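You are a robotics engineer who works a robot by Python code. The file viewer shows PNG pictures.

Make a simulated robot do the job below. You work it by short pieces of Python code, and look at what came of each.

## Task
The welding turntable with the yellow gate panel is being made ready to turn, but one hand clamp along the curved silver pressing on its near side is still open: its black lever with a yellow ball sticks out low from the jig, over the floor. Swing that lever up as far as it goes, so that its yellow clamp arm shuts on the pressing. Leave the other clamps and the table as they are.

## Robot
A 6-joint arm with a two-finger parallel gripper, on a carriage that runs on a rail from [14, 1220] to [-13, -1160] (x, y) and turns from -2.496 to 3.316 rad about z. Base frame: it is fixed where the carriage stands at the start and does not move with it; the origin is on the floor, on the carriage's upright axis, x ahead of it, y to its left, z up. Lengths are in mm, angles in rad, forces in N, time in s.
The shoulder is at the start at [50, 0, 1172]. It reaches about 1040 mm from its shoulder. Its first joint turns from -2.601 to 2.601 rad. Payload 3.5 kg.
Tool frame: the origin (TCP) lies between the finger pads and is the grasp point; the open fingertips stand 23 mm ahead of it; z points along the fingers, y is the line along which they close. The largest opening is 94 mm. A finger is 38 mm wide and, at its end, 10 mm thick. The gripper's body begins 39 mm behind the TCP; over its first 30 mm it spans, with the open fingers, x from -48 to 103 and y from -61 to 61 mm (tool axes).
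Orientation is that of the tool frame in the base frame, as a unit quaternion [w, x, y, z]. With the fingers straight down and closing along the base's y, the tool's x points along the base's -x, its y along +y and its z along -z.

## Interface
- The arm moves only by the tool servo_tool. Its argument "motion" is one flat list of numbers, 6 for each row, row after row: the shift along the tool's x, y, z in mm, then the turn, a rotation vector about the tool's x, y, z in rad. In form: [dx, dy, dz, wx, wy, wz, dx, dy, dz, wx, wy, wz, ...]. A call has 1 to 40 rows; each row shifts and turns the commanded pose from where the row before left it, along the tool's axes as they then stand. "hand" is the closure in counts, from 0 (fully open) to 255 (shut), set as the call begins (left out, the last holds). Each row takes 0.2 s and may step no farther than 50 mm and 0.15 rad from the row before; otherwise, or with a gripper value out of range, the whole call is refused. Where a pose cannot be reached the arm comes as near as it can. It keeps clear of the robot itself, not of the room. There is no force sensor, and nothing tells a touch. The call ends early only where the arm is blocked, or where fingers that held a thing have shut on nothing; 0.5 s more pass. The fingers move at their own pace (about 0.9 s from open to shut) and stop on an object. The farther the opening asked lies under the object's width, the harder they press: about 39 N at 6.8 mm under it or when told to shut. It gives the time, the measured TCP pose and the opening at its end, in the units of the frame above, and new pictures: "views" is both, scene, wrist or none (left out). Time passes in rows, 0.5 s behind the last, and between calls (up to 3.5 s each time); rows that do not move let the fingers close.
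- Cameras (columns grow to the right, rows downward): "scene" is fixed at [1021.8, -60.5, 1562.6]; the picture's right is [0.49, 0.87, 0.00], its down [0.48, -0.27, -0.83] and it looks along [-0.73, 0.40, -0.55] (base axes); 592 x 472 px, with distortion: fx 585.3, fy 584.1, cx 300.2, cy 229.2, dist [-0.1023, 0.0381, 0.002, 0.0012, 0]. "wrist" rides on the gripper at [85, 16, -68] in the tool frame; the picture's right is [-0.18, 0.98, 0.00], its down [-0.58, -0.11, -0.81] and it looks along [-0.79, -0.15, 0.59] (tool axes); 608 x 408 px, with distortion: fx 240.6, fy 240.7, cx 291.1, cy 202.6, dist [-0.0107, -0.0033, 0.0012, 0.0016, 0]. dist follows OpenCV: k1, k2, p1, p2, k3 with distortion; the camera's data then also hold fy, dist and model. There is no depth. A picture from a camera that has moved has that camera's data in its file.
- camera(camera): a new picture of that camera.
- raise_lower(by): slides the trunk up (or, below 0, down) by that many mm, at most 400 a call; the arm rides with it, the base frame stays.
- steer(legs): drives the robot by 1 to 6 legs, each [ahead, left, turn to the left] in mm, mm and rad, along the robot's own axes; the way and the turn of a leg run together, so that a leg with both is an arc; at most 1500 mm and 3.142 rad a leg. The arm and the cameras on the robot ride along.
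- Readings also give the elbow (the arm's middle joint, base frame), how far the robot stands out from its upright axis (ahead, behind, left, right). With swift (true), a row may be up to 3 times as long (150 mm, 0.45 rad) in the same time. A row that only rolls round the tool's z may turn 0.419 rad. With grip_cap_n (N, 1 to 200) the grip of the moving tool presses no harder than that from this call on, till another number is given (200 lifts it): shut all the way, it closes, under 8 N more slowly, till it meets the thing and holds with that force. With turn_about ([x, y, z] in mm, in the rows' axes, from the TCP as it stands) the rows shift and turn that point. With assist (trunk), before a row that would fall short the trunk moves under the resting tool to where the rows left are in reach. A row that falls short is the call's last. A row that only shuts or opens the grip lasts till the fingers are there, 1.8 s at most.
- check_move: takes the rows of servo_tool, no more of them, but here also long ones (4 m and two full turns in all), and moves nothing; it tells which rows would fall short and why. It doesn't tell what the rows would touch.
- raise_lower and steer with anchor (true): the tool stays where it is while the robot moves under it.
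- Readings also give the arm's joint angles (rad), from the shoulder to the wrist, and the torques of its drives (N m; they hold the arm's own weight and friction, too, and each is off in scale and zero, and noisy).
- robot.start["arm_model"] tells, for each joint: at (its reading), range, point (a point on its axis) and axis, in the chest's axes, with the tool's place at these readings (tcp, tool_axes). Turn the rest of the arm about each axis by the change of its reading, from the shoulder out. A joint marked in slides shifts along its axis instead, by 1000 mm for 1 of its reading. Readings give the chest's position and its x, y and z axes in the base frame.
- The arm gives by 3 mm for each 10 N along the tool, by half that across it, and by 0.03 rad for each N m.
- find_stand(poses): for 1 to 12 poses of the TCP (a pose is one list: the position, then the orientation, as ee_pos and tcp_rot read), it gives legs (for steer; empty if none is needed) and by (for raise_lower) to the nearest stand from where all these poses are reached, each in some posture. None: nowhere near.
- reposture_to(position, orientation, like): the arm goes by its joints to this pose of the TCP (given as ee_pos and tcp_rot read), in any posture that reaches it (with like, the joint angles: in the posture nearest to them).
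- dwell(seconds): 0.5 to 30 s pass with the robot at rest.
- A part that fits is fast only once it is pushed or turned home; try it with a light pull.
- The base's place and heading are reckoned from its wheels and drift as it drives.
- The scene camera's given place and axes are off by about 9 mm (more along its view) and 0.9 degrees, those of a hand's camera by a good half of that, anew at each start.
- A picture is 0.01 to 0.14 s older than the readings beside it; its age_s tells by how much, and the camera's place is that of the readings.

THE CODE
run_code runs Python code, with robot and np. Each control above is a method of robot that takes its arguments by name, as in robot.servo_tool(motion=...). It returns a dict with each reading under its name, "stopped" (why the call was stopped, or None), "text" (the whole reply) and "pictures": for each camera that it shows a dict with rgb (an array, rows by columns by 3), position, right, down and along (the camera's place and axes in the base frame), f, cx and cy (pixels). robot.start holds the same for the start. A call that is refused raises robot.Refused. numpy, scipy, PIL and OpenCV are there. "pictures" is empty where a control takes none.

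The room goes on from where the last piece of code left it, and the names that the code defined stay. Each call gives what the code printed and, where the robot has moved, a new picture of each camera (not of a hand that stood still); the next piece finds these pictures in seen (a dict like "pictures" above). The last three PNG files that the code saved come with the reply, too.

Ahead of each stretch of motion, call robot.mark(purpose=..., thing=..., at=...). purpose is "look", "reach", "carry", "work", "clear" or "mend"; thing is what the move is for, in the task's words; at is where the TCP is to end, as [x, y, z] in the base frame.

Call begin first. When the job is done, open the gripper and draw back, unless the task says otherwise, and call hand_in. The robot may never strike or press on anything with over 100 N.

Request:
begin()

```text
The code runs in /workdir/runs/start0.
clock: 0.0
ee_pos: [327.3, 483.7, 1000.0]
tcp_rot: [0.0, -0.001, 1.0, 0.0]
grip_width: 94.3
joint angles: [-1.052, 0.0, 0.07, 0.089, 0.0, -1.571, 1.052]
joint torques: [0.13, -0.02, 0.1, -0.37, 0.02, 0.01, 0.01]
elbow: [277.2, 401.2, 1172.4]
trunk travel left (down, up): [-697.0, 273.0]
robot x, y, heading: [-0.4, -3.9, -0.001]
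stands out: [377.0, 287.0, 1431.0, 1372.0]
chest position: [-1.3, 0.6, 1172.8]
chest axes: [[1.0, 0.0, 0.0], [0.0, 1.0, 0.0], [0.0, 0.0, 1.0]]
at 0 s; pictures: scene, wrist
```

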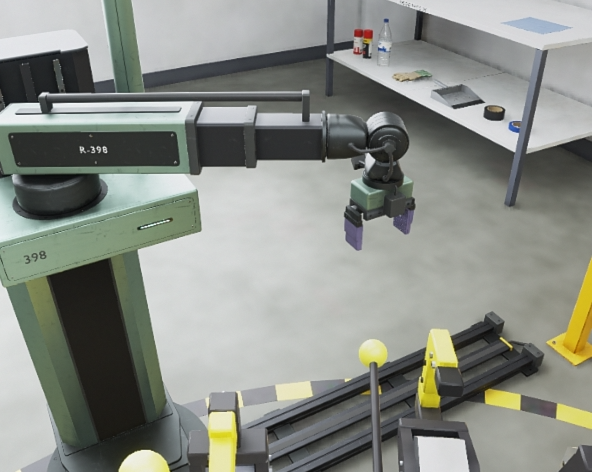

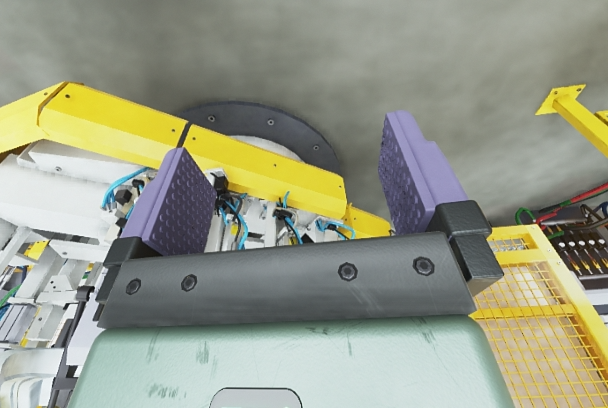

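```python
s=robot.start
for k,v in s.items():
    if k!='pictures': print(k, v)
for c,p in s['pictures'].items():
    print(c,{k:v for k,v in p.items() if k!='rgb'})
from PIL import Image
for c,p in s['pictures'].items():
    im=Image.fromarray(p['rgb']); im.resize((im.width*2,im.height*2),Image.LANCZOS).save(f'{c}0.png')
```

```text
stopped None
text clock: 0.0
ee_pos: [327.3, 483.7, 1000.0]
tcp_rot: [0.0, -0.001, 1.0, 0.0]
grip_width: 94.3
joint angles: [-1.052, 0.0, 0.07, 0.089, 0.0, -1.571, 1.052]
joint torques: [0.13, -0.02, 0.1, -0.37, 0.02, 0.01, 0.01]
elbow: [277.2, 401.2, 1172.4]
trunk travel left (down, up): [-697.0, 273.0]
robot x, y, heading: [-0.4, -3.9, -0.001]
stands out: [377.0, 287.0, 1431.0, 1372.0]
chest position: [-1.3, 0.6, 1172.8]
chest axes: [[1.0, 0.0, 0.0], [0.0, 1.0, 0.0], [0.0, 0.0, 1.0]]
clock 0.0
ee_pos [327.3, 483.7, 1000.0]
tcp_rot [0.0, -0.001, 1.0, 0.0]
grip_width 94.3
joint angles [-1.052, 0.0, 0.07, 0.089, 0.0, -1.571, 1.052]
joint torques [0.13, -0.02, 0.1, -0.37, 0.02, 0.01, 0.01]
elbow [277.2, 401.2, 1172.4]
trunk travel left (down, up) [-697.0, 273.0]
robot x, y, heading [-0.4, -3.9, -0.001]
stands out [377.0, 287.0, 1431.0, 1372.0]
chest position [-1.3, 0.6, 1172.8]
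chest axes [[1.0, 0.0, 0.0], [0.0, 1.0, 0.0], [0.0, 0.0, 1.0]]
arm_model {'at': [-1.05313, 0.0, 0.06946, 0.08884, 0.00017, -1.5708, 1.05261], 'range': [[-2.56563, 2.56563], [0.0, 0.0], [0.0, 0.24435], [0.0, 0.24435], [-2.86234, 2.86234], [-2.00713, 2.00713], [-3.00197, 3.00197]], 'point': [[50.0, 0.0, -110.0], [50.0, 0.0, 0.0], [222.9, 303.6, 0.0], [276.7, 398.2, 0.0], [276.7, 398.2, 0.0], [326.2, 485.1, 0.0], [326.2, 485.1, -65.0]], 'axis': [[0.0, 0.0, -1.0], [0.0, 0.0, 0.0], [0.4948, 0.869, 0.0], [0.4948, 0.869, 0.0], [0.4948, 0.869, 0.0], [0.869, -0.4948, -0.0001], [-0.0001, 0.0001, -1.0]], 'slides': [False, False, True, True, False, False, False], 'tcp': [326.2, 485.1, -172.0], 'tool_axes': [[-1.0, -0.0006, 0.0001], [-0.0005, 1.0, 0.0001], [-0.0001, 0.0001, -1.0]]}
scene {'position': array([1021.8,  -60.5, 1562.6]), 'right': array([0.4859, 0.874 , 0.    ]), 'down': array([ 0.4837, -0.2689, -0.8329]), 'along': array([-0.728 ,  0.4047, -0.5534]), 'f': 585.3, 'cx': 300.2, 'cy': 229.2, 'fy': 584.1, 'dist': array([-0.1023,  0.0381,  0.002 ,  0.0012,  0.    ]), 'model': 'radial', 'age_s': 0.042}
wrist {'position': array([ 239.9,  500.7, 1068.5]), 'right': array([1.836e-01, 9.830e-01, 5.000e-04]), 'down': array([ 0.5806, -0.1088,  0.8069]), 'along': array([ 0.7932, -0.1479, -0.5907]), 'f': 240.6, 'cx': 291.1, 'cy': 202.6, 'fy': 240.7, 'dist': array([-0.0107, -0.0033,  0.0012,  0.0016,  0.    ]), 'model': 'radial', 'age_s': 0.037}
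at 0 s; pictures: scene0.png, wrist0.png
```

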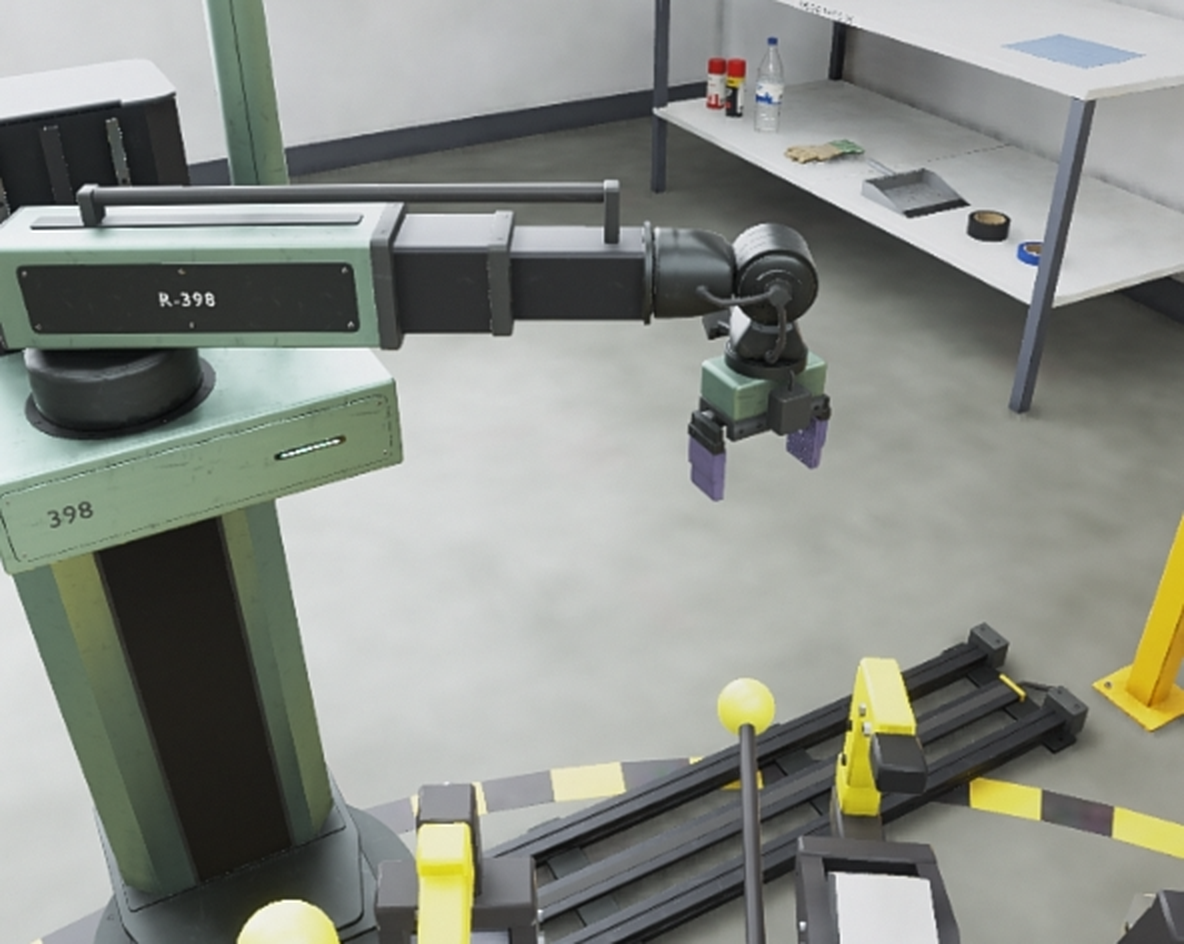

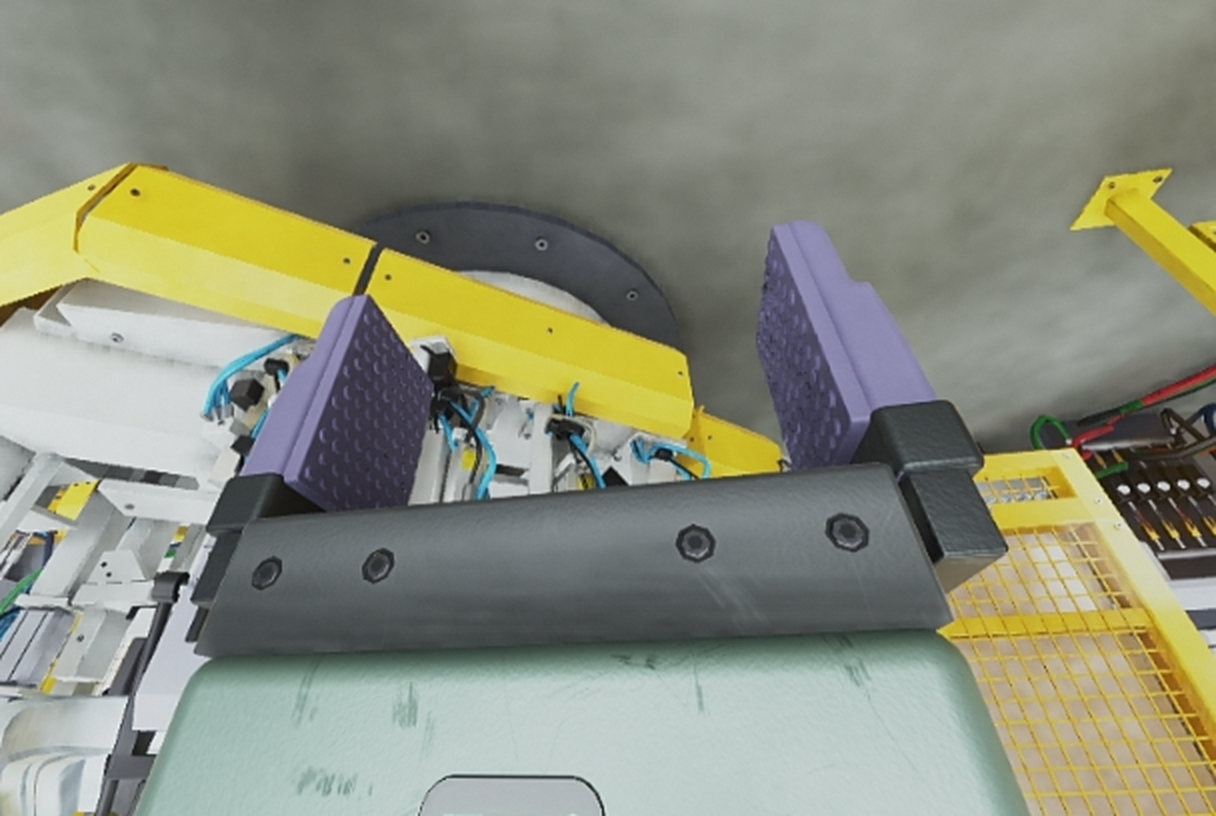

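```python
import cv2
from scipy.spatial.transform import Rotation as Rot
def crop(p,box,k,name):
    im=Image.fromarray(p['rgb']).crop(box); im.resize((im.width*k,im.height*k),Image.BICUBIC).save(name)
def K(p): return np.array([[p['f'],0,p['cx']],[0,p.get('fy',p['f']),p['cy']],[0,0,1.]])
def Rm(p): return np.array([p['right'],p['down'],p['along']],float)
def ray(p,u,v):
    n=cv2.undistortPoints(np.array([[[u,v]]],float),K(p),np.array(p['dist'],float))[0,0]
    d=Rm(p).T@np.array([n[0],n[1],1.]); return d/np.linalg.norm(d)
def proj(p,X):
    X=np.atleast_2d(np.array(X,float)); c=(X-np.array(p['position']))@Rm(p).T
    return cv2.projectPoints(c,np.zeros(3),np.zeros(3),K(p),np.array(p['dist'],float))[0][:,0]
S0=s['pictures']['scene']; W0=s['pictures']['wrist']
crop(S0,(330,310,510,472),6,'a.png'); crop(S0,(100,370,290,472),6,'b.png'); crop(W0,(0,180,160,408),5,'c.png')
d=ray(S0,373,352)
for L in (600,700,800,900,1000): print(L,S0['position']+L*d, 28/585*L)
d=ray(S0,143,472)
for L in (350,400,450,500,550): print(L,S0['position']+L*d)
```

```text
600 [ 692.46327506  205.86181374 1137.64270122] 28.71794871794872
700 [ 637.57382091  250.25544937 1066.81648475] 33.504273504273506
800 [582.68436675 294.64908499 995.99026829] 38.2905982905983
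900 [527.7949126  339.04272062 925.16405183] 43.07692307692308
1000 [472.90545844 383.43635624 854.33783536] 47.863247863247864
350 [ 816.87782139  -44.88148227 1279.29281228]
400 [ 787.60322444  -42.65026545 1238.82035689]
450 [ 758.3286275   -40.41904863 1198.3479015 ]
500 [ 729.05403055  -38.18783181 1157.87544611]
550 [ 699.77943361  -35.95661499 1117.40299072]
at 0 s; pictures: a.png, b.png, c.png
```

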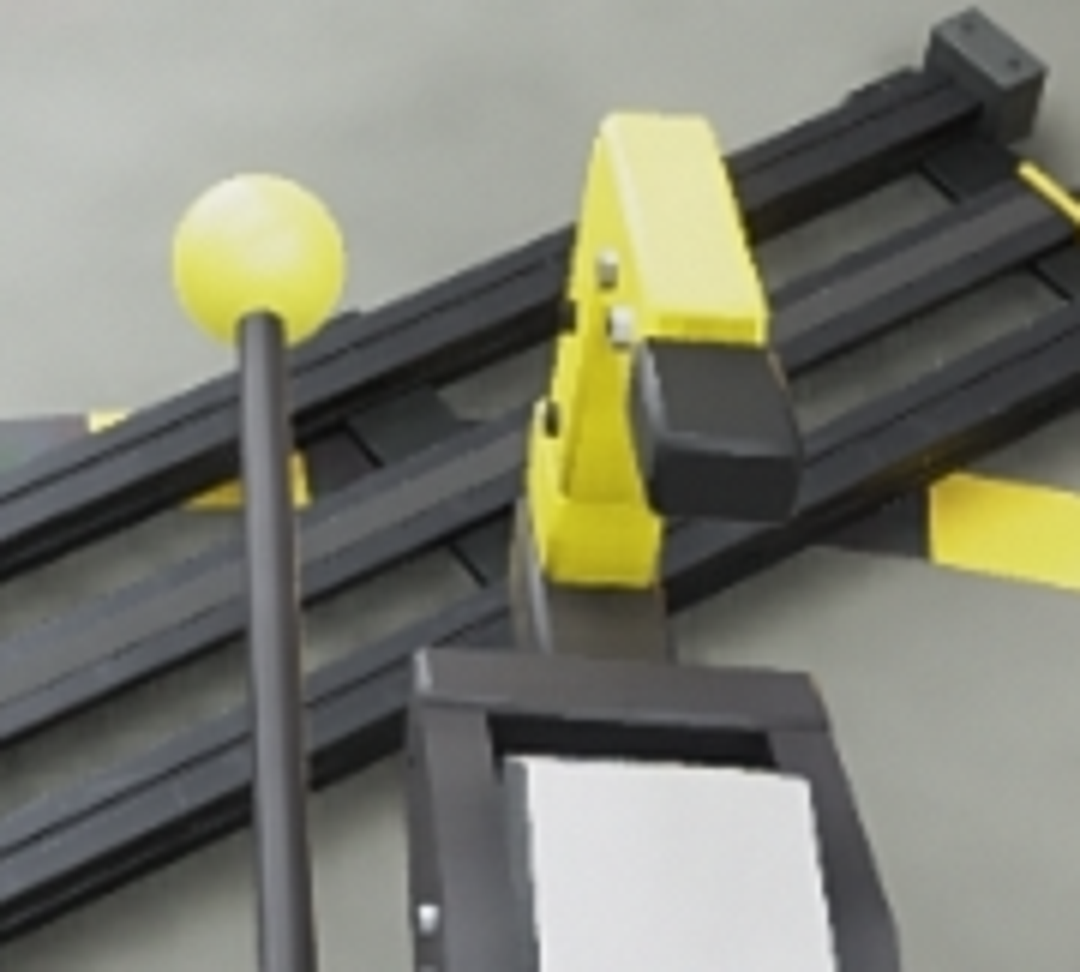

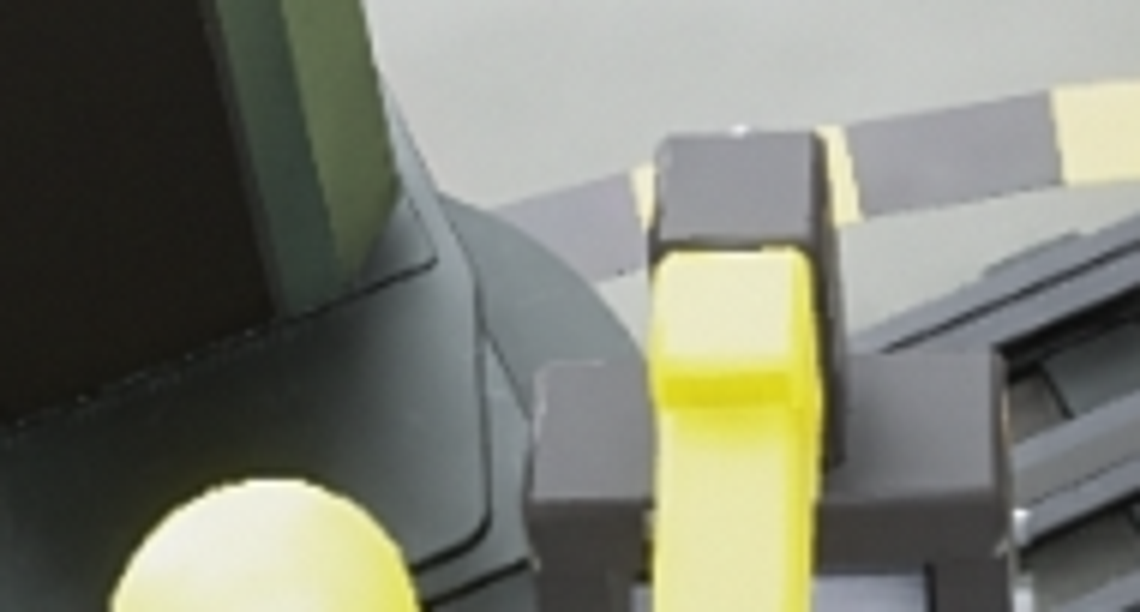

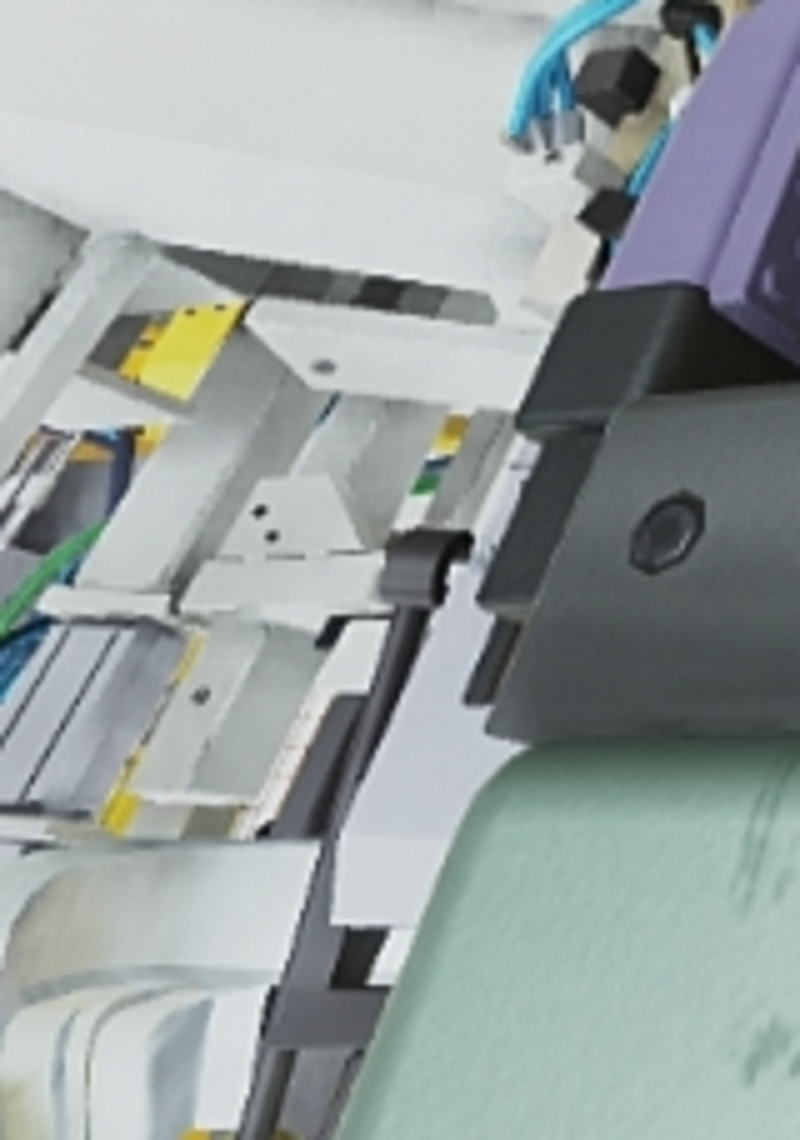

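```python
def q2R(q): return Rot.from_quat([q[1],q[2],q[3],q[0]]).as_matrix()
def R2q(R):
    q=Rot.from_matrix(R).as_quat(); return [float(q[3]),float(q[0]),float(q[1]),float(q[2])]
def toolR(az,pitch):
    u=np.array([np.cos(az),np.sin(az),0]); y=np.array([-u[1],u[0],0])
    z=np.sin(pitch)*u-np.cos(pitch)*np.array([0,0,1.]); return np.column_stack([np.cross(y,z),y,z])
def rows(poses,p0,R0):
    out=[]
    for p,R in poses:
        out+=list(R0.T@(np.array(p)-p0))+list(Rot.from_matrix(R0.T@R).as_rotvec()); p0,R0=np.array(p),R
    return [float(x) for x in out]
def line(p0,R0,p1,R1,n,ease=True):
    w=Rot.from_matrix(R0.T@R1).as_rotvec(); P=[]
    for i in range(1,n+1):
        t=i/n
        if ease: t=0.5*t+0.5*(3*t*t-2*t**3)
        P.append((p0+(np.array(p1)-p0)*t,R0@Rot.from_rotvec(w*t).as_matrix()))
    return P
p0=np.array(s['ee_pos']); R0=q2R(s['tcp_rot'])
p1=np.array([440,385,1080.]); R1=toolR(np.radians(-30),np.radians(35))
m=rows(line(p0,R0,p1,R1,8),p0,R0)
print(robot.check_move(motion=m)['text'])
print(robot.check_move(motion=rows([(p1,R1),([560,315,965],R1),([650,270,1150],R1),([865,143,1200],R1)],p0,R0))['text'])
# skirt & floor
for uv in [(65,82),(345,178),(189,122)]:
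    d=ray(W0,*uv); print(uv,d,[ (W0['position']+d*(z-W0['position'][2])/d[2]).round() for z in (300,450,600)])
```

```text
would fall short: row 1, 2, 3, 4, 5, 6 (row 1: the arm can't take that pose from this posture; short by 12.0 mm and 0.052 rad; the last pose is in reach with the trunk moved by 50.0 mm; with assist the robot looks for a place from which the rows are in reach)
would fall short: row 1, 2, 3, 4 (row 1: the arm can't take that pose from this posture; short by 168.0 mm and 0.785 rad; no clear posture reaches the last pose from here; with assist the robot looks for a place from which the rows are in reach)
(65, 82) [ 0.21504179 -0.70148226 -0.67947013] [array([ 483., -293.,  300.]), array([ 436., -138.,  450.]), array([388.,  17., 600.])]
(345, 178) [ 0.75247455  0.08097455 -0.65362464] [array([1125.,  596.,  300.]), array([952., 577., 450.]), array([779., 559., 600.])]
(189, 122) [ 0.45588636 -0.46657049 -0.75794433] [array([702.,  28., 300.]), array([612., 120., 450.]), array([522., 212., 600.])]
at 0 s; pictures: scene, wrist
```

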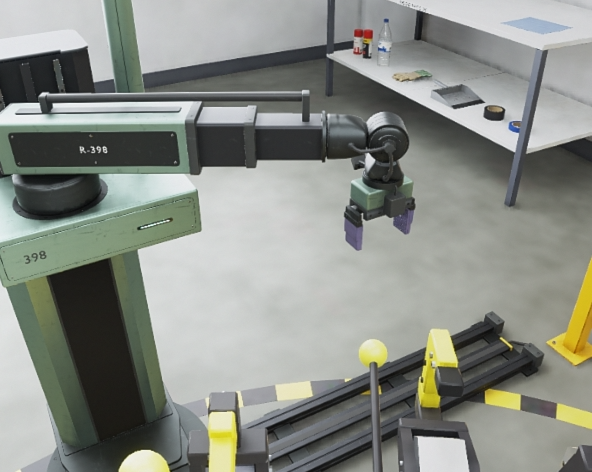

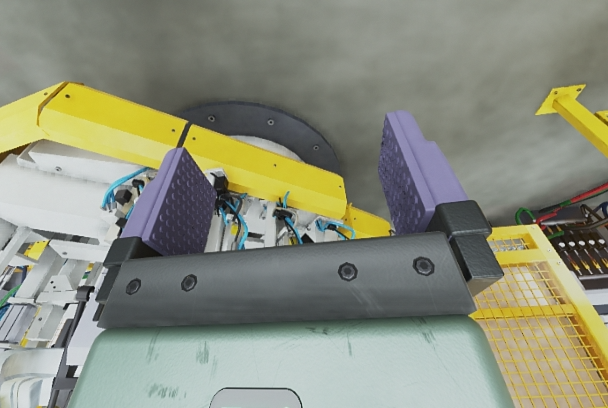

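```python
for name,m in [('up10',[0,0,-10,0,0,0]),('up2',[0,0,-2,0,0,0]),('up30',[0,0,-30,0,0,0]),('up50',[0,0,-50,0,0,0]),('up100',[0,0,-100,0,0,0]),('dn30',[0,0,30,0,0,0]),('up 10x10',[0,0,-10,0,0,0]*10),('x30',[-30,0,0,0,0,0]),('roll',[0,0,0,0,0,0.1]),('pitch',[0,0,0,0,0.1,0]),('pitch.5',[0,0,0,0,0.5,0])]:
    r=robot.check_move(motion=m); print(name,r['text'])
print(r)
print(robot.find_stand(poses=[list(p1)+R2q(R1)])['text'])
print(robot.find_stand(poses=[list(p1)+R2q(R1),[560,315,965]+R2q(R1)])['text'])
```

```text
up10 would fall short: row 1 (row 1: the arm can't take that pose from this posture; short by 10.0 mm and 0.0 rad; no clear posture reaches the last pose from here; with assist the robot looks for a place from which the rows are in reach)
up2 every row is in reach
up30 would fall short: row 1 (row 1: the arm can't take that pose from this posture; short by 30.0 mm and 0.0 rad; no clear posture reaches the last pose from here; with assist the robot looks for a place from which the rows are in reach)
up50 would fall short: row 1 (row 1: the arm can't take that pose from this posture; short by 51.0 mm and 0.0 rad; the last pose is in reach with the trunk moved by 50.0 mm; with assist the robot looks for a place from which the rows are in reach)
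up100 would fall short: row 1 (row 1: the arm can't take that pose from this posture; short by 101.0 mm and 0.0 rad; the last pose is in reach with the trunk moved by 100.0 mm; with assist the robot looks for a place from which the rows are in reach)
dn30 would fall short: row 1 (row 1: the arm can't take that pose from this posture; short by 30.0 mm and 0.0 rad; no clear posture reaches the last pose from here; with assist the robot looks for a place from which the rows are in reach)
up 10x10 would fall short: row 1, 2, 3, 4, 5, 6, 7, 8, 9, 10 (row 1: the arm can't take that pose from this posture; short by 10.0 mm and 0.0 rad; the last pose is in reach with the trunk moved by 100.0 mm; with assist the robot looks for a place from which the rows are in reach)
x30 every row is in reach
roll every row is in reach
pitch every row is in reach
pitch.5 would fall short: row 1 (row 1: the arm can't take that pose from this posture; short by 1.0 mm and 0.367 rad; no clear posture reaches the last pose from here; it does with the tool turned by [0.0, -0.524, 0.0] rad about the base axes; with assist the robot looks for a place from which the rows are in reach)
{'stopped': None, 'text': "would fall short: row 1 (row 1: the arm can't take that pose from this posture; short by 1.0 mm and 0.367 rad; no clear posture reaches the last pose from here; it does with the tool turned by [0.0, -0.524, 0.0] rad about the base axes; with assist the robot looks for a place from which the rows are in reach)", 'would fall short': "row 1 (row 1: the arm can't take that pose from this posture; short by 1.0 mm and 0.367 rad; no clear posture reaches the last pose from here; it does with the tool turned by [0.0, -0.524, 0.0] rad about the base axes; with assist the robot looks for a place from which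 the rows are in reach)", 'pictures': {}}
legs: None
by: None
legs: None
by: None
at 0 s; pictures: scene, wrist
```

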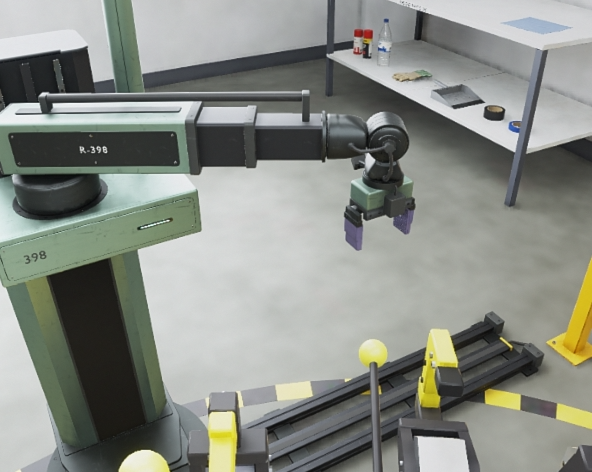

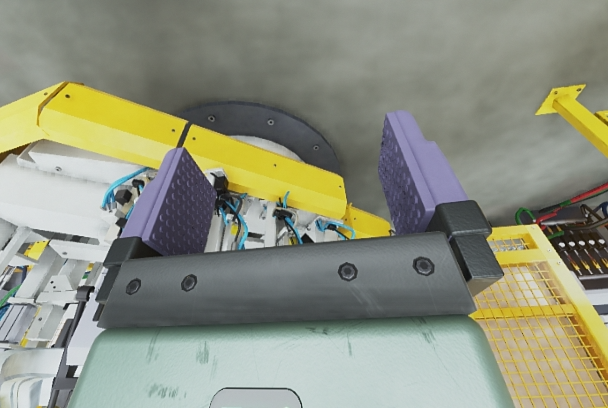

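```python
from scipy.optimize import least_squares
from scipy.ndimage import map_coordinates
def ballfit(p,u,v,r,angs):
    im=p['rgb'].astype(float); Y=(im[...,0]+im[...,1])/2-im[...,2]; G=im.mean(2)
    pts=[]
    for a in np.radians(angs):
        rr=np.arange(r*0.75,r*1.25,0.1); x=u+rr*np.cos(a); y=v+rr*np.sin(a)
        if y.max()>im.shape[0]-1 or x.min()<0 or y.min()<0 or x.max()>im.shape[1]-1: continue
        pr=map_coordinates(im[...,0]+im[...,1],[y,x],order=3); g=np.gradient(pr); i=np.argmin(g); pts.append((x[i],y[i]))
    D=np.array([ray(p,*q) for q in pts])
    f=lambda z: np.arccos(D@ray(p,z[0],z[1]))*p['f']-z[2]
    o=least_squares(f,[u,v,r],loss='soft_l1',f_scale=0.3,diff_step=1e-4)
    return o.x[:2],o.x[2]/p['f'],np.std(o.fun)
b0=ballfit(S0,372.7,353,14.3,np.arange(120,420,8)); b1=ballfit(S0,143.5,477,27,np.arange(190,350,4))
print(b0,b1)
crop(W0,(30,275,130,408),8,'c.png')
d0=ray(S0,*b0[0]); d1=ray(S0,*b1[0])
n=np.cross(ray(W0,81.5,301),ray(W0,47.5,398)); 
L=n@(W0['position']-S0['position'])/(n@d1); print(L,S0['position']+L*d1,2*L*np.sin(b1[1]))
for D in (32,35,38,40): print(D,S0['position']+d0*D/2/np.sin(b0[1]),S0['position']+d1*D/2/np.sin(b1[1]))
```

```text
(array([372.57575259, 353.31504   ]), np.float64(0.024082402223990818), np.float64(0.5131411718942472)) (array([143.35357616, 476.03372518]), np.float64(0.03989535535761674), np.float64(0.11762827069095678))
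552.5051522981963 [ 700.91809223  -36.65604752 1113.45836253] 44.07308519468527
32 [ 657.70656442  233.56298603 1090.94712965] [ 788.81832869  -43.18769985 1236.49320862]
35 [ 623.57280483  261.13139097 1046.72967306] [ 766.976297    -41.56467171 1205.92069693]
38 [ 589.43904525  288.69979591 1002.51221646] [ 745.13426531  -39.94164358 1175.34818523]
40 [566.68320553 307.07873254 973.03391206] [ 730.57291086  -38.85962482 1154.96651077]
at 0 s; pictures: c.png
```

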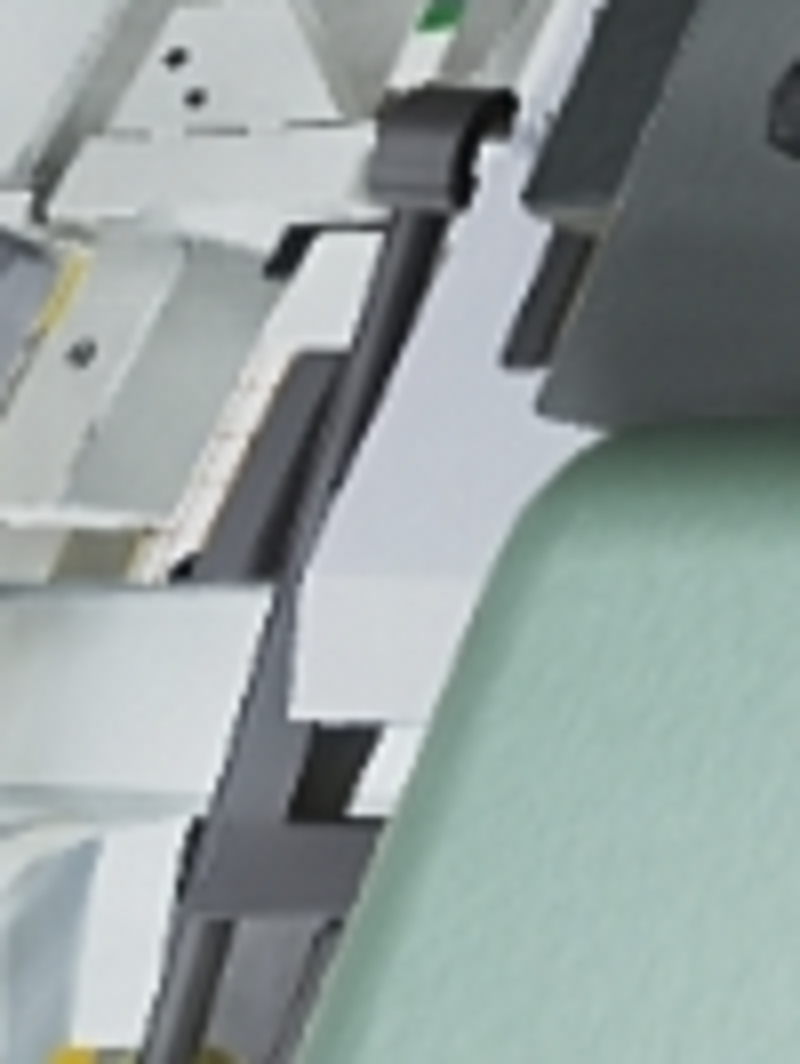

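```python
def Rv(ax,a): return Rot.from_rotvec(np.array(ax,float)*a).as_matrix()
CH=np.array(s['chest position'])
def wristR(azarm,j4,j5,j6):
    B=np.array([[0,0,1],[0,1,0],[-1,0,0.]]) # tool axes at zero joints
    return Rv([0,0,1],azarm)@Rv([1,0,0],j4)@Rv([0,-1,0],j5)@B@Rv([0,0,1],j6)
print(wristR(1.053,0,-1.5708,1.0526).round(3))
def poseW(w,j4,j5,j6,zc=1172.):
    az=np.arctan2(w[1],w[0]-50); R=wristR(az,*np.radians([j4,j5,j6])); return np.array([w[0],w[1],zc])+172*R[:,2],R
camp=R0.T@(W0['position']-p0); camR=Rm(W0)@R0
print(camp,camR)
def wcam(p,R):
    c=dict(W0); c['position']=p+R@camp; M=camR@R.T; c['right'],c['down'],c['along']=M; return c
mask=np.zeros((408,608),np.uint8)
cv2.fillPoly(mask,[np.array([(65,408),(95,335),(97,290),(110,240),(125,232),(167,150),(185,146),(217,193),(205,253),(395,236),(378,170),(386,111),(410,109),(467,200),(492,230),(503,278),(478,310),(515,408)])],1)
def vis(c,X):
    u,v=proj(c,X)[0]; z=(np.array(X)-c['position'])@c['along']
    ok=z>0 and 0<=u<608 and 0<=v<408 and not mask[int(v),int(u)]
    return f"({u:4.0f},{v:4.0f}){'*' if ok else ' '}"
pts={'ball':[550,320,950],'hub':[810,175,890],'clamp':[720,320,1130],'hub2':[690,-30,910],'ball2':[720,-38,1140]}
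for j4,j6 in [(-20,60),(-30,60),(-40,60),(-40,45),(-50,30),(-60,0),(-75,-45),(-90,-90),(-80,-90),(-70,-90),(-55,-90),(-40,-95)]:
    p,R=poseW([327,484],j4,-90,j6); c=wcam(p,R)
    print(j4,j6,c['position'].round(),*[k+vis(c,X) for k,X in pts.items()])
```

```text
[[-1. -0. -0.]
 [-0.  1. -0.]
 [ 0. -0. -1.]]
[ 87.36582523  17.17476583 -68.5       ] [[-1.85565631e-01  9.82630834e-01 -5.00000000e-04]
 [-5.80381239e-01 -1.09960981e-01 -8.06900000e-01]
 [-7.92902614e-01 -1.49486103e-01  5.90700000e-01]]
-20 60 [ 275.  481. 1046.] ball( 223, 193)* hub( 223, 205)* clamp( 248, 322)  hub2( 115, 193)* ball2(  90, 299)*
-30 60 [ 294.  470. 1040.] ball( 232, 149)* hub( 232, 162)* clamp( 255, 280)  hub2( 121, 145)* ball2( 103, 250)*
-40 60 [ 314.  458. 1039.] ball( 242,  99)* hub( 242, 116)* clamp( 264, 240)* hub2( 123,  92)* ball2( 112, 203)*
-40 45 [ 311.  436. 1045.] ball( 228,  85)* hub( 212, 101)* clamp( 219, 234)* hub2(  76,  41)* ball2(  38, 166)*
-50 30 [ 330.  405. 1061.] ball( 260,  15)* hub( 218,  30)* clamp( 197, 183)  hub2(  63,-109)  ball2( -18,  44) 
-60 0 [ 354.  368. 1105.] ball( 352, -17)  hub( 261, -45)  clamp( 165, 105)* hub2( 201,-244)  ball2(  46,-122) 
-75 -45 [ 388.  364. 1193.] ball( 423, 113)* hub( 358,   8)* clamp( 212,  22)* hub2( 497,-193)  ball2( 301, 156)*
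-90 -90 [ 408.  418. 1259.] ball( 341, 230)* hub( 325, 133)* clamp( 256,  64)* hub2( 435, 109)* ball2( 464, -36) 
-80 -90 [ 420.  411. 1240.] ball( 337, 189)* hub( 319,  81)* clamp( 234, -10)  hub2( 443,  51)* ball2( 493,-145) 
-70 -90 [ 429.  406. 1219.] ball( 333, 145)* hub( 313,  17)* clamp( 199,-121)  hub2( 458, -24)  ball2( 496,-215) 
-55 -90 [ 436.  402. 1184.] ball( 327,  61)* hub( 299,-128)  clamp( 316, 265)  hub2( 500,-192)  ball2(-2716372,6864217) 
-40 -95 [ 439.  409. 1150.] ball( 327, -72)  hub( 297,-170)  clamp(-2402,-8960)  hub2(-430,1737)  ball2( 425, -72)
at 0 s; pictures: none, as the robot has not moved
```

```python
state={'p':p0,'R':R0}
pics={'W0':W0}; log=[]
def upd(r):
    state['p']=np.array(r['ee_pos']); state['R']=q2R(r['tcp_rot']); state['r']=r; log.append(r); print(r['text'])
def stepsz(m):
    a=np.array(m).reshape(-1,6); return np.linalg.norm(a[:,:3],axis=1).max().round(1),np.linalg.norm(a[:,3:],axis=1).max().round(3)
def jpath(a,b,n,zc=1172.):
    a=np.array(a,float); b=np.array(b,float); P=[]
    for i in range(1,n+1):
        q=a+(b-a)*i/n; P.append(poseW(q[:2],*q[2:],zc=zc))
    return P
qa=[327.3,483.7,0,-90,60.3]; qA=[350,400,-38,-90,55]
P=jpath(qa,qA,6); m=rows(P,p0,R0); print(stepsz(m),robot.check_move(motion=m)['text'])
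c=wcam(*P[-1]); print(*[k+vis(c,X) for k,X in pts.items()])
robot.mark(purpose='look',thing='open clamp lever with the yellow ball',at=[float(x) for x in P[-1][0]])
r=robot.servo_tool(motion=m,views='both'); upd(r); pics['A']=r['pictures']['wrist']; pics['SA']=r['pictures']['scene']
print(P[-1][0],R2q(P[-1][1]))
crop(pics['A'],(0,0,608,408),2,'a.png')
```

```text
(np.float64(31.3), np.float64(0.111)) every row is in reach
ball( 332, 118)* hub( 289, 133)* clamp( 317, 270)  hub2( 172, 106)* ball2( 151, 219) 
clock: 1.9
ee_pos: [433.0, 337.5, 1036.9]
tcp_rot: [0.26, 0.016, 0.947, -0.188]
grip_width: 94.3
joint angles: [-0.927, 0.0, 0.04, 0.059, -0.654, -1.569, 0.962]
joint torques: [0.72, -0.03, 0.25, 0.06, -0.67, 0.09, -0.04]
elbow: [289.8, 320.3, 1173.5]
joints allow a turn about the tool's z of: [0.0, 0.0]
trunk travel left (down, up): [-697.0, 273.0]
robot x, y, heading: [-0.4, -3.9, -0.001]
stands out: [468.0, 287.0, 1431.0, 1372.0]
chest position: [0.2, 1.2, 1173.6]
chest axes: [[1.0, 0.0, 0.0], [0.0, 1.0, 0.0], [0.0, 0.0, 1.0]]
[ 434.715019    336.46373575 1036.46215038] [0.26360726665768686, 0.015428226226215449, 0.9453926944073947, -0.19106499460105777]
at 2 s; pictures: scene, wrist, a.png
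```

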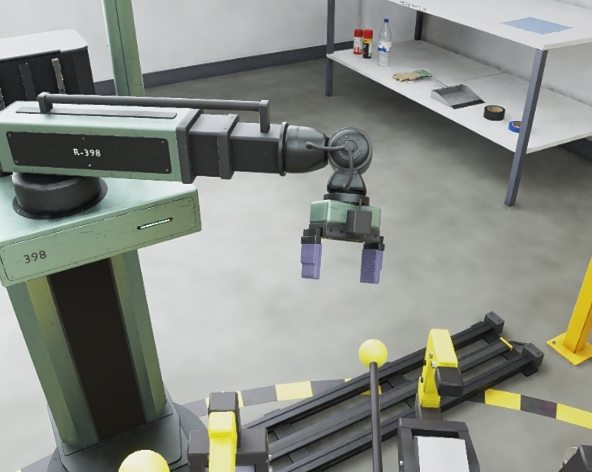

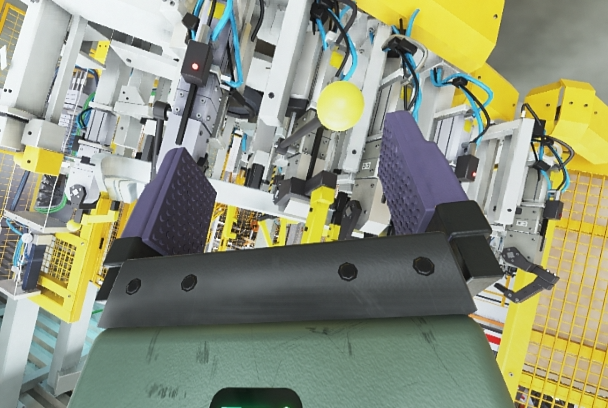

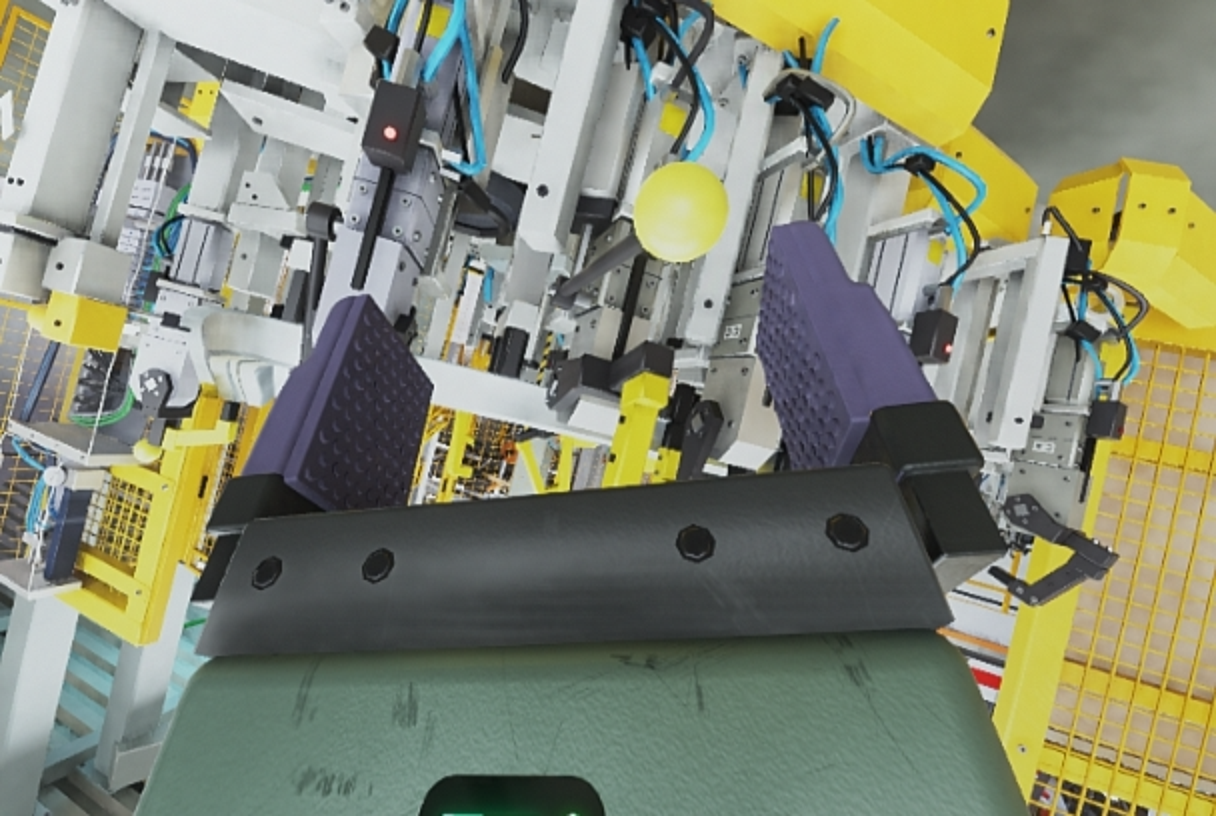

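```python
A=pics['A']
def tri(obs):
    M=np.zeros((3,3)); b=np.zeros(3)
    for p,uv in obs:
        d=ray(p,*uv); N=np.eye(3)-np.outer(d,d); M+=N; b+=N@p['position']
    X=np.linalg.solve(M,b); return X.round(1),[ (proj(p,X)[0]-uv).round(1) for p,uv in obs]
print(tri([(S0,b0[0]),(A,(340.3,105.5))]))
crop(A,(255,70,385,250),6,'a.png'); crop(A,(130,80,230,190),8,'b.png')
print(tri([(W0,(82.5,293)),(A,(159.5,110))]))
```

```text
(array([542.7, 326.3, 941.9]), [array([-0.1,  0. ]), array([0.1, 0.1])])
(array([699. , -67.5, 916. ]), [array([0. , 0.4]), array([-0.1, -0.4])])
at 2 s; pictures: a.png, b.png
```

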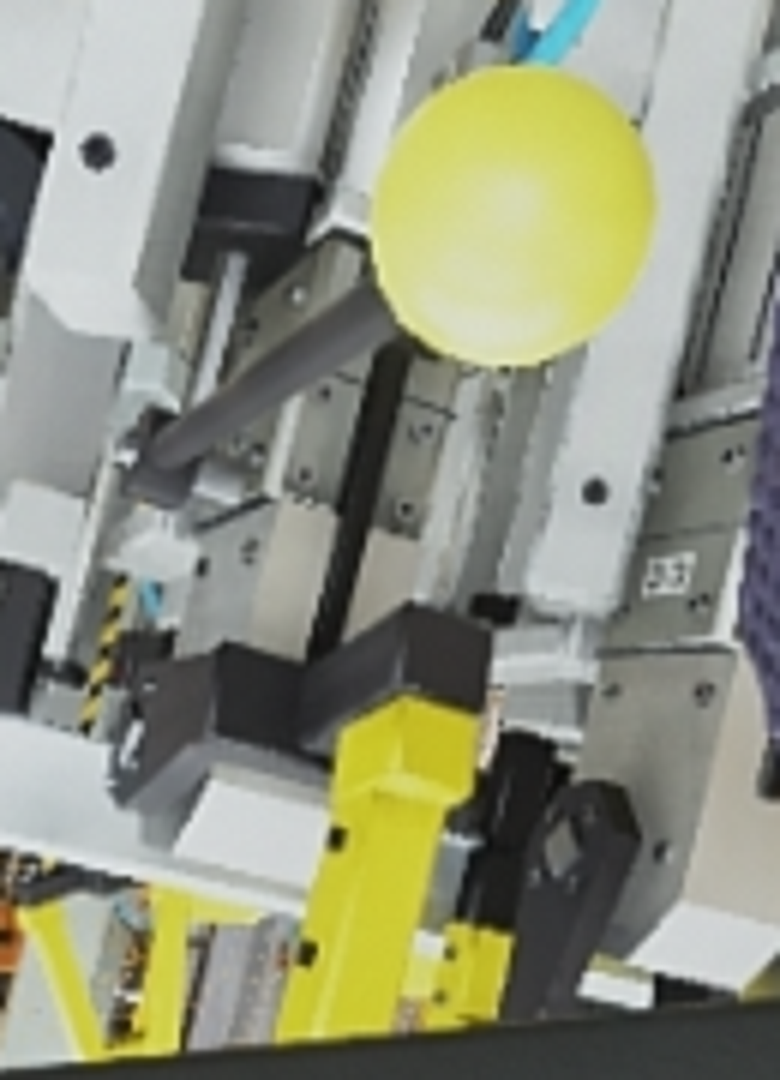

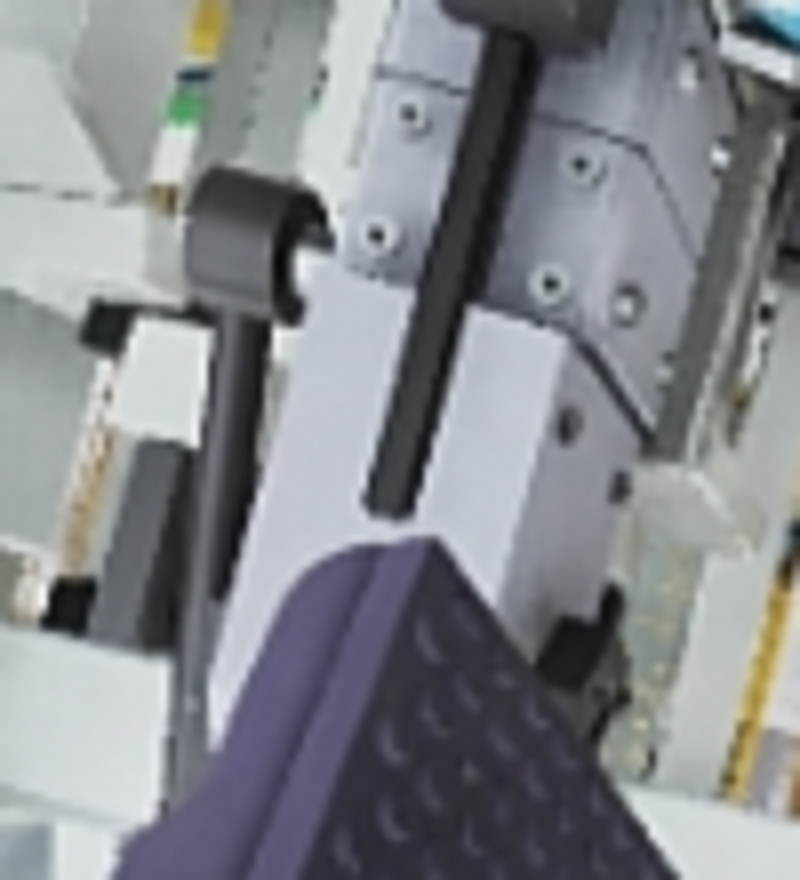

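```python
def sp(x,y): return (330+(x+.5)/6-.5,310+(y+.5)/6-.5)
def ap(x,y): return (255+(x+.5)/6-.5,70+(y+.5)/6-.5)
n=np.cross(ray(S0,*sp(260,330)),ray(S0,*sp(287,965))); n/=np.linalg.norm(n); print(n)
for q in [(160,455),(150,462),(165,452)]:
    d=ray(A,*ap(*q)); L=n@(S0['position']-A['position'])/(n@d); H=A['position']+L*d; print(H,np.linalg.norm(H-[542.7,326.3,941.9]))
print('frame outer top corner near lever',tri([(S0,sp(420,652)),(A,ap(215,735))]))
print('white corner',tri([(S0,sp(525,760)),(A,ap(213,775))]))
print('bolt1',tri([(S0,sp(548,418)),(A,ap(337,838))]))
print('bolt2',tri([(S0,sp(567,315)),(A,ap(307,953))]))
```

```text
[-0.54107517 -0.83472013 -0.10237168]
[757.52486363 188.26964746 930.97691707] 255.58054307041115
[770.64572687 179.83271038 930.4211759 ] 271.18938903910214
[750.94422802 192.47282502 931.48625362] 247.7575778445922
frame outer top corner near lever (array([ 701.5,  247.7, 1018.6]), [array([ 0.6, -0.2]), array([-0.4, -0.2])])
white corner (array([ 736.2,  241.3, 1028.8]), [array([-1.5,  0.6]), array([0.8, 0.6])])
bolt1 (array([ 679.7,  292.6, 1038. ]), [array([ 0.4, -0.2]), array([-0.3, -0.2])])
bolt2 (array([ 680.1,  292.4, 1067.4]), [array([ 0.3, -0.3]), array([-0.2, -0.2])])
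at 2 s; pictures: none, as the robot has not moved
```

```python
pts={'ball':[543,326,942],'hub':[765,183,930],'clamp':[680,300,1100],'hub2':[699,-67,916],'ball2':[716,-38,1134],'cl2':[660,60,1100]}
for q in ([365,365,-85,-90,-90],[365,365,-80,-85,-90],[370,340,-82,-80,-90],[370,340,-85,-80,-80],[380,310,-85,-70,-80],[380,310,-80,-70,-80],[370,350,-80,-80,-75]):
    p,R=poseW(q[:2],*q[2:]); c=wcam(p,R)
    print(q,c['position'].round(),*[k+vis(c,X) for k,X in pts.items()])
```

```text
[365, 365, -85, -90, -90] [ 438.  280. 1250.] ball( 254, 303)  hub( 246, 156)* clamp( 146, 153)* hub2( 362, 103)* ball2( 347, -33)  cl2( 327,  41)*
[365, 365, -80, -85, -90] [ 449.  282. 1240.] ball( 266, 278)  hub( 262, 127)* clamp( 159, 118)* hub2( 391,  73)* ball2( 390, -95)  cl2( 361,  -4) 
[370, 340, -82, -80, -90] [ 455.  261. 1244.] ball( 260, 299)  hub( 266, 143)* clamp( 159, 139)* hub2( 397,  93)* ball2( 398, -67)  cl2( 365,  23)*
[370, 340, -85, -80, -80] [ 444.  252. 1245.] ball( 292, 311)  hub( 289, 157)* clamp( 188, 166)  hub2( 417,  91)* ball2( 394, -61)  cl2( 370,  31)*
[380, 310, -85, -70, -80] [ 463.  230. 1245.] ball( 292, 324)  hub( 304, 161)* clamp( 197, 172)  hub2( 450,  99)* ball2( 439, -67)  cl2( 401,  37)*
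[380, 310, -80, -70, -80] [ 467.  225. 1235.] ball( 294, 307)  hub( 301, 140)* clamp( 186, 156)  hub2( 454,  67)* ball2( 442,-130)  cl2( 401,  -5) 
[370, 350, -80, -80, -75] [ 445.  253. 1232.] ball( 313, 286)  hub( 299, 131)* clamp( 194, 146)* hub2( 437,  42)* ball2( 401,-144)  cl2( 378, -29)
at 2 s; pictures: none, as the robot has not moved
```

```python
cmd={'p':P[-1][0],'R':P[-1][1]}
qB=[360,375,-85,-88,-86]
P=jpath(qA,qB,18); m=rows(P,cmd['p'],cmd['R']); print(stepsz(m)); ck=robot.check_move(motion=m)['text']; print(ck)
assert 'every row' in ck
robot.mark(purpose='reach',thing='open clamp lever with the yellow ball',at=[float(x) for x in P[-1][0]])
r=robot.servo_tool(motion=m,views='both'); upd(r); pics['B']=r['pictures']['wrist']; pics['SB']=r['pictures']['scene']
cmd={'p':P[-1][0],'R':P[-1][1]}
print(P[-1][0],R2q(P[-1][1]))
crop(pics['B'],(0,0,608,408),2,'a.png')
```

```text
(np.float64(8.9), np.float64(0.145))
every row is in reach
clock: 6.0
ee_pos: [494.8, 273.0, 1156.7]
tcp_rot: [0.197, 0.69, -0.262, 0.646]
grip_width: 94.3
joint angles: [-0.885, 0.0, 0.035, 0.052, -1.482, -1.545, -1.506]
joint torques: [-0.21, -0.02, -0.38, -0.58, -0.97, -0.09, 0.03]
elbow: [293.4, 302.3, 1171.9]
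joints allow a turn about the tool's z of: [4.363, -1.396]
trunk travel left (down, up): [-697.0, 273.0]
robot x, y, heading: [-0.4, -3.9, -0.001]
stands out: [548.0, 287.0, 1431.0, 1372.0]
chest position: [0.3, 1.2, 1173.2]
chest axes: [[1.0, 0.0, -0.0001], [0.0, 1.0, 0.0], [0.0001, 0.0, 1.0]]
[ 495.80738016  270.52078923 1157.01834423] [0.19412569758347084, 0.6888731980736083, -0.2626881076254918, 0.6471196864767043]
at 6 s; pictures: scene, wrist, a.png
```

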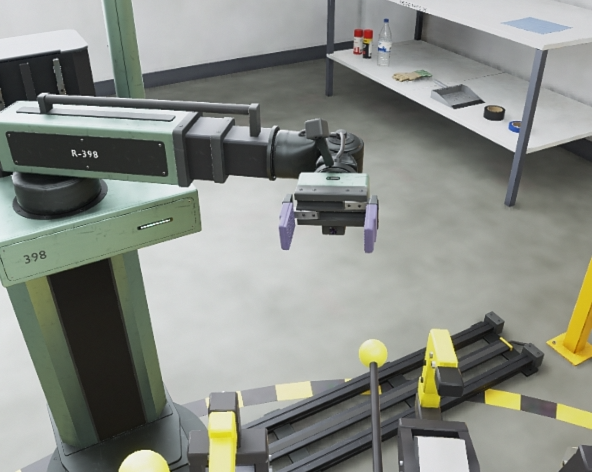

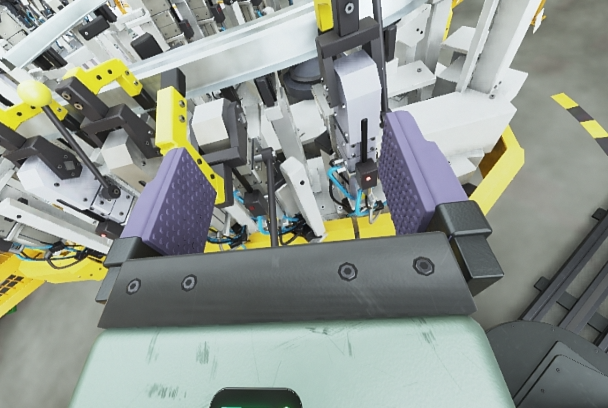

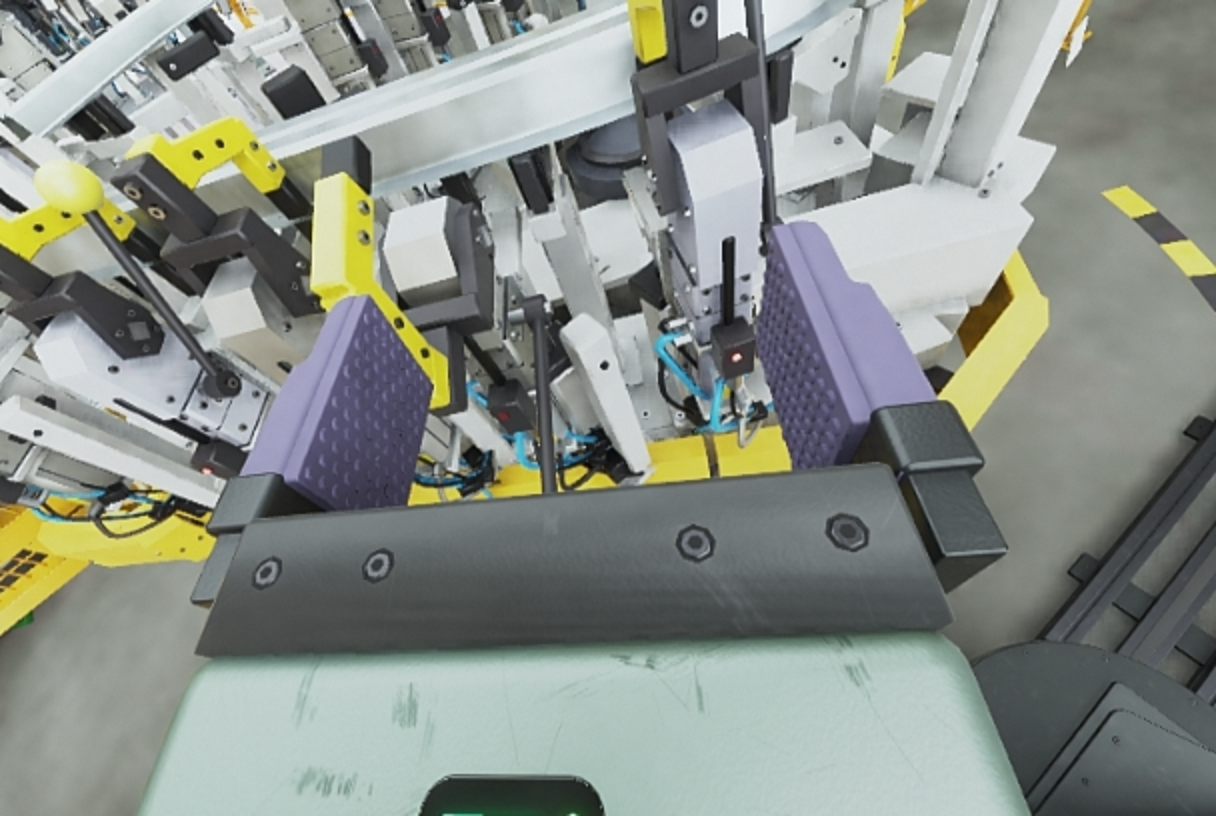

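```python
B=pics['B']
crop(B,(185,90,325,250),7,'a.png'); crop(B,(0,60,150,250),6,'b.png'); crop(A,(260,80,330,210),9,'c.png')
print(tri([(B,(267.5,153)),(A,ap(157,458))]))
print('white post hole',tri([(B,(302,182.5)),(A,(271,95))]))
print('lamp',tri([(B,(368,178)),(A,(194.8,66))]))
print('lamp3',tri([(B,(103.3,235.5)),(A,(474.3,174.3))]))
print('bolt1',tri([(B,(212.5,176.3)),(A,ap(337,838))]),tri([(B,(212.5,176.3)),(S0,sp(548,418))]))
print('bolt2',tri([(B,(199.3,161.3)),(A,ap(307,953))]))
```

```text
(array([749.2, 194.2, 935. ]), [array([ 1.5, -0.4]), array([1.4, 0.7])])
white post hole (array([699. , 172.9, 862.9]), [array([ 1. , -0.2]), array([1.1, 0.5])])
lamp (array([603.6,  91.7, 877.9]), [array([ 1.1, -0.1]), array([1.4, 0.6])])
lamp3 (array([929.6, 569.5, 874.8]), [array([ 0.5, -0.2]), array([0.5, 0.3])])
bolt1 (array([ 671.9,  296.6, 1038.9]), [array([ 1.5, -0.5]), array([1.1, 0.6])]) (array([ 677.2,  296.8, 1033.9]), [array([ 1.5, -0.2]), array([ 1.4, -0.6])])
bolt2 (array([ 672.4,  296.5, 1067.7]), [array([ 1.8, -0.5]), array([1.2, 0.7])])
at 6 s; pictures: a.png, b.png, c.png
```

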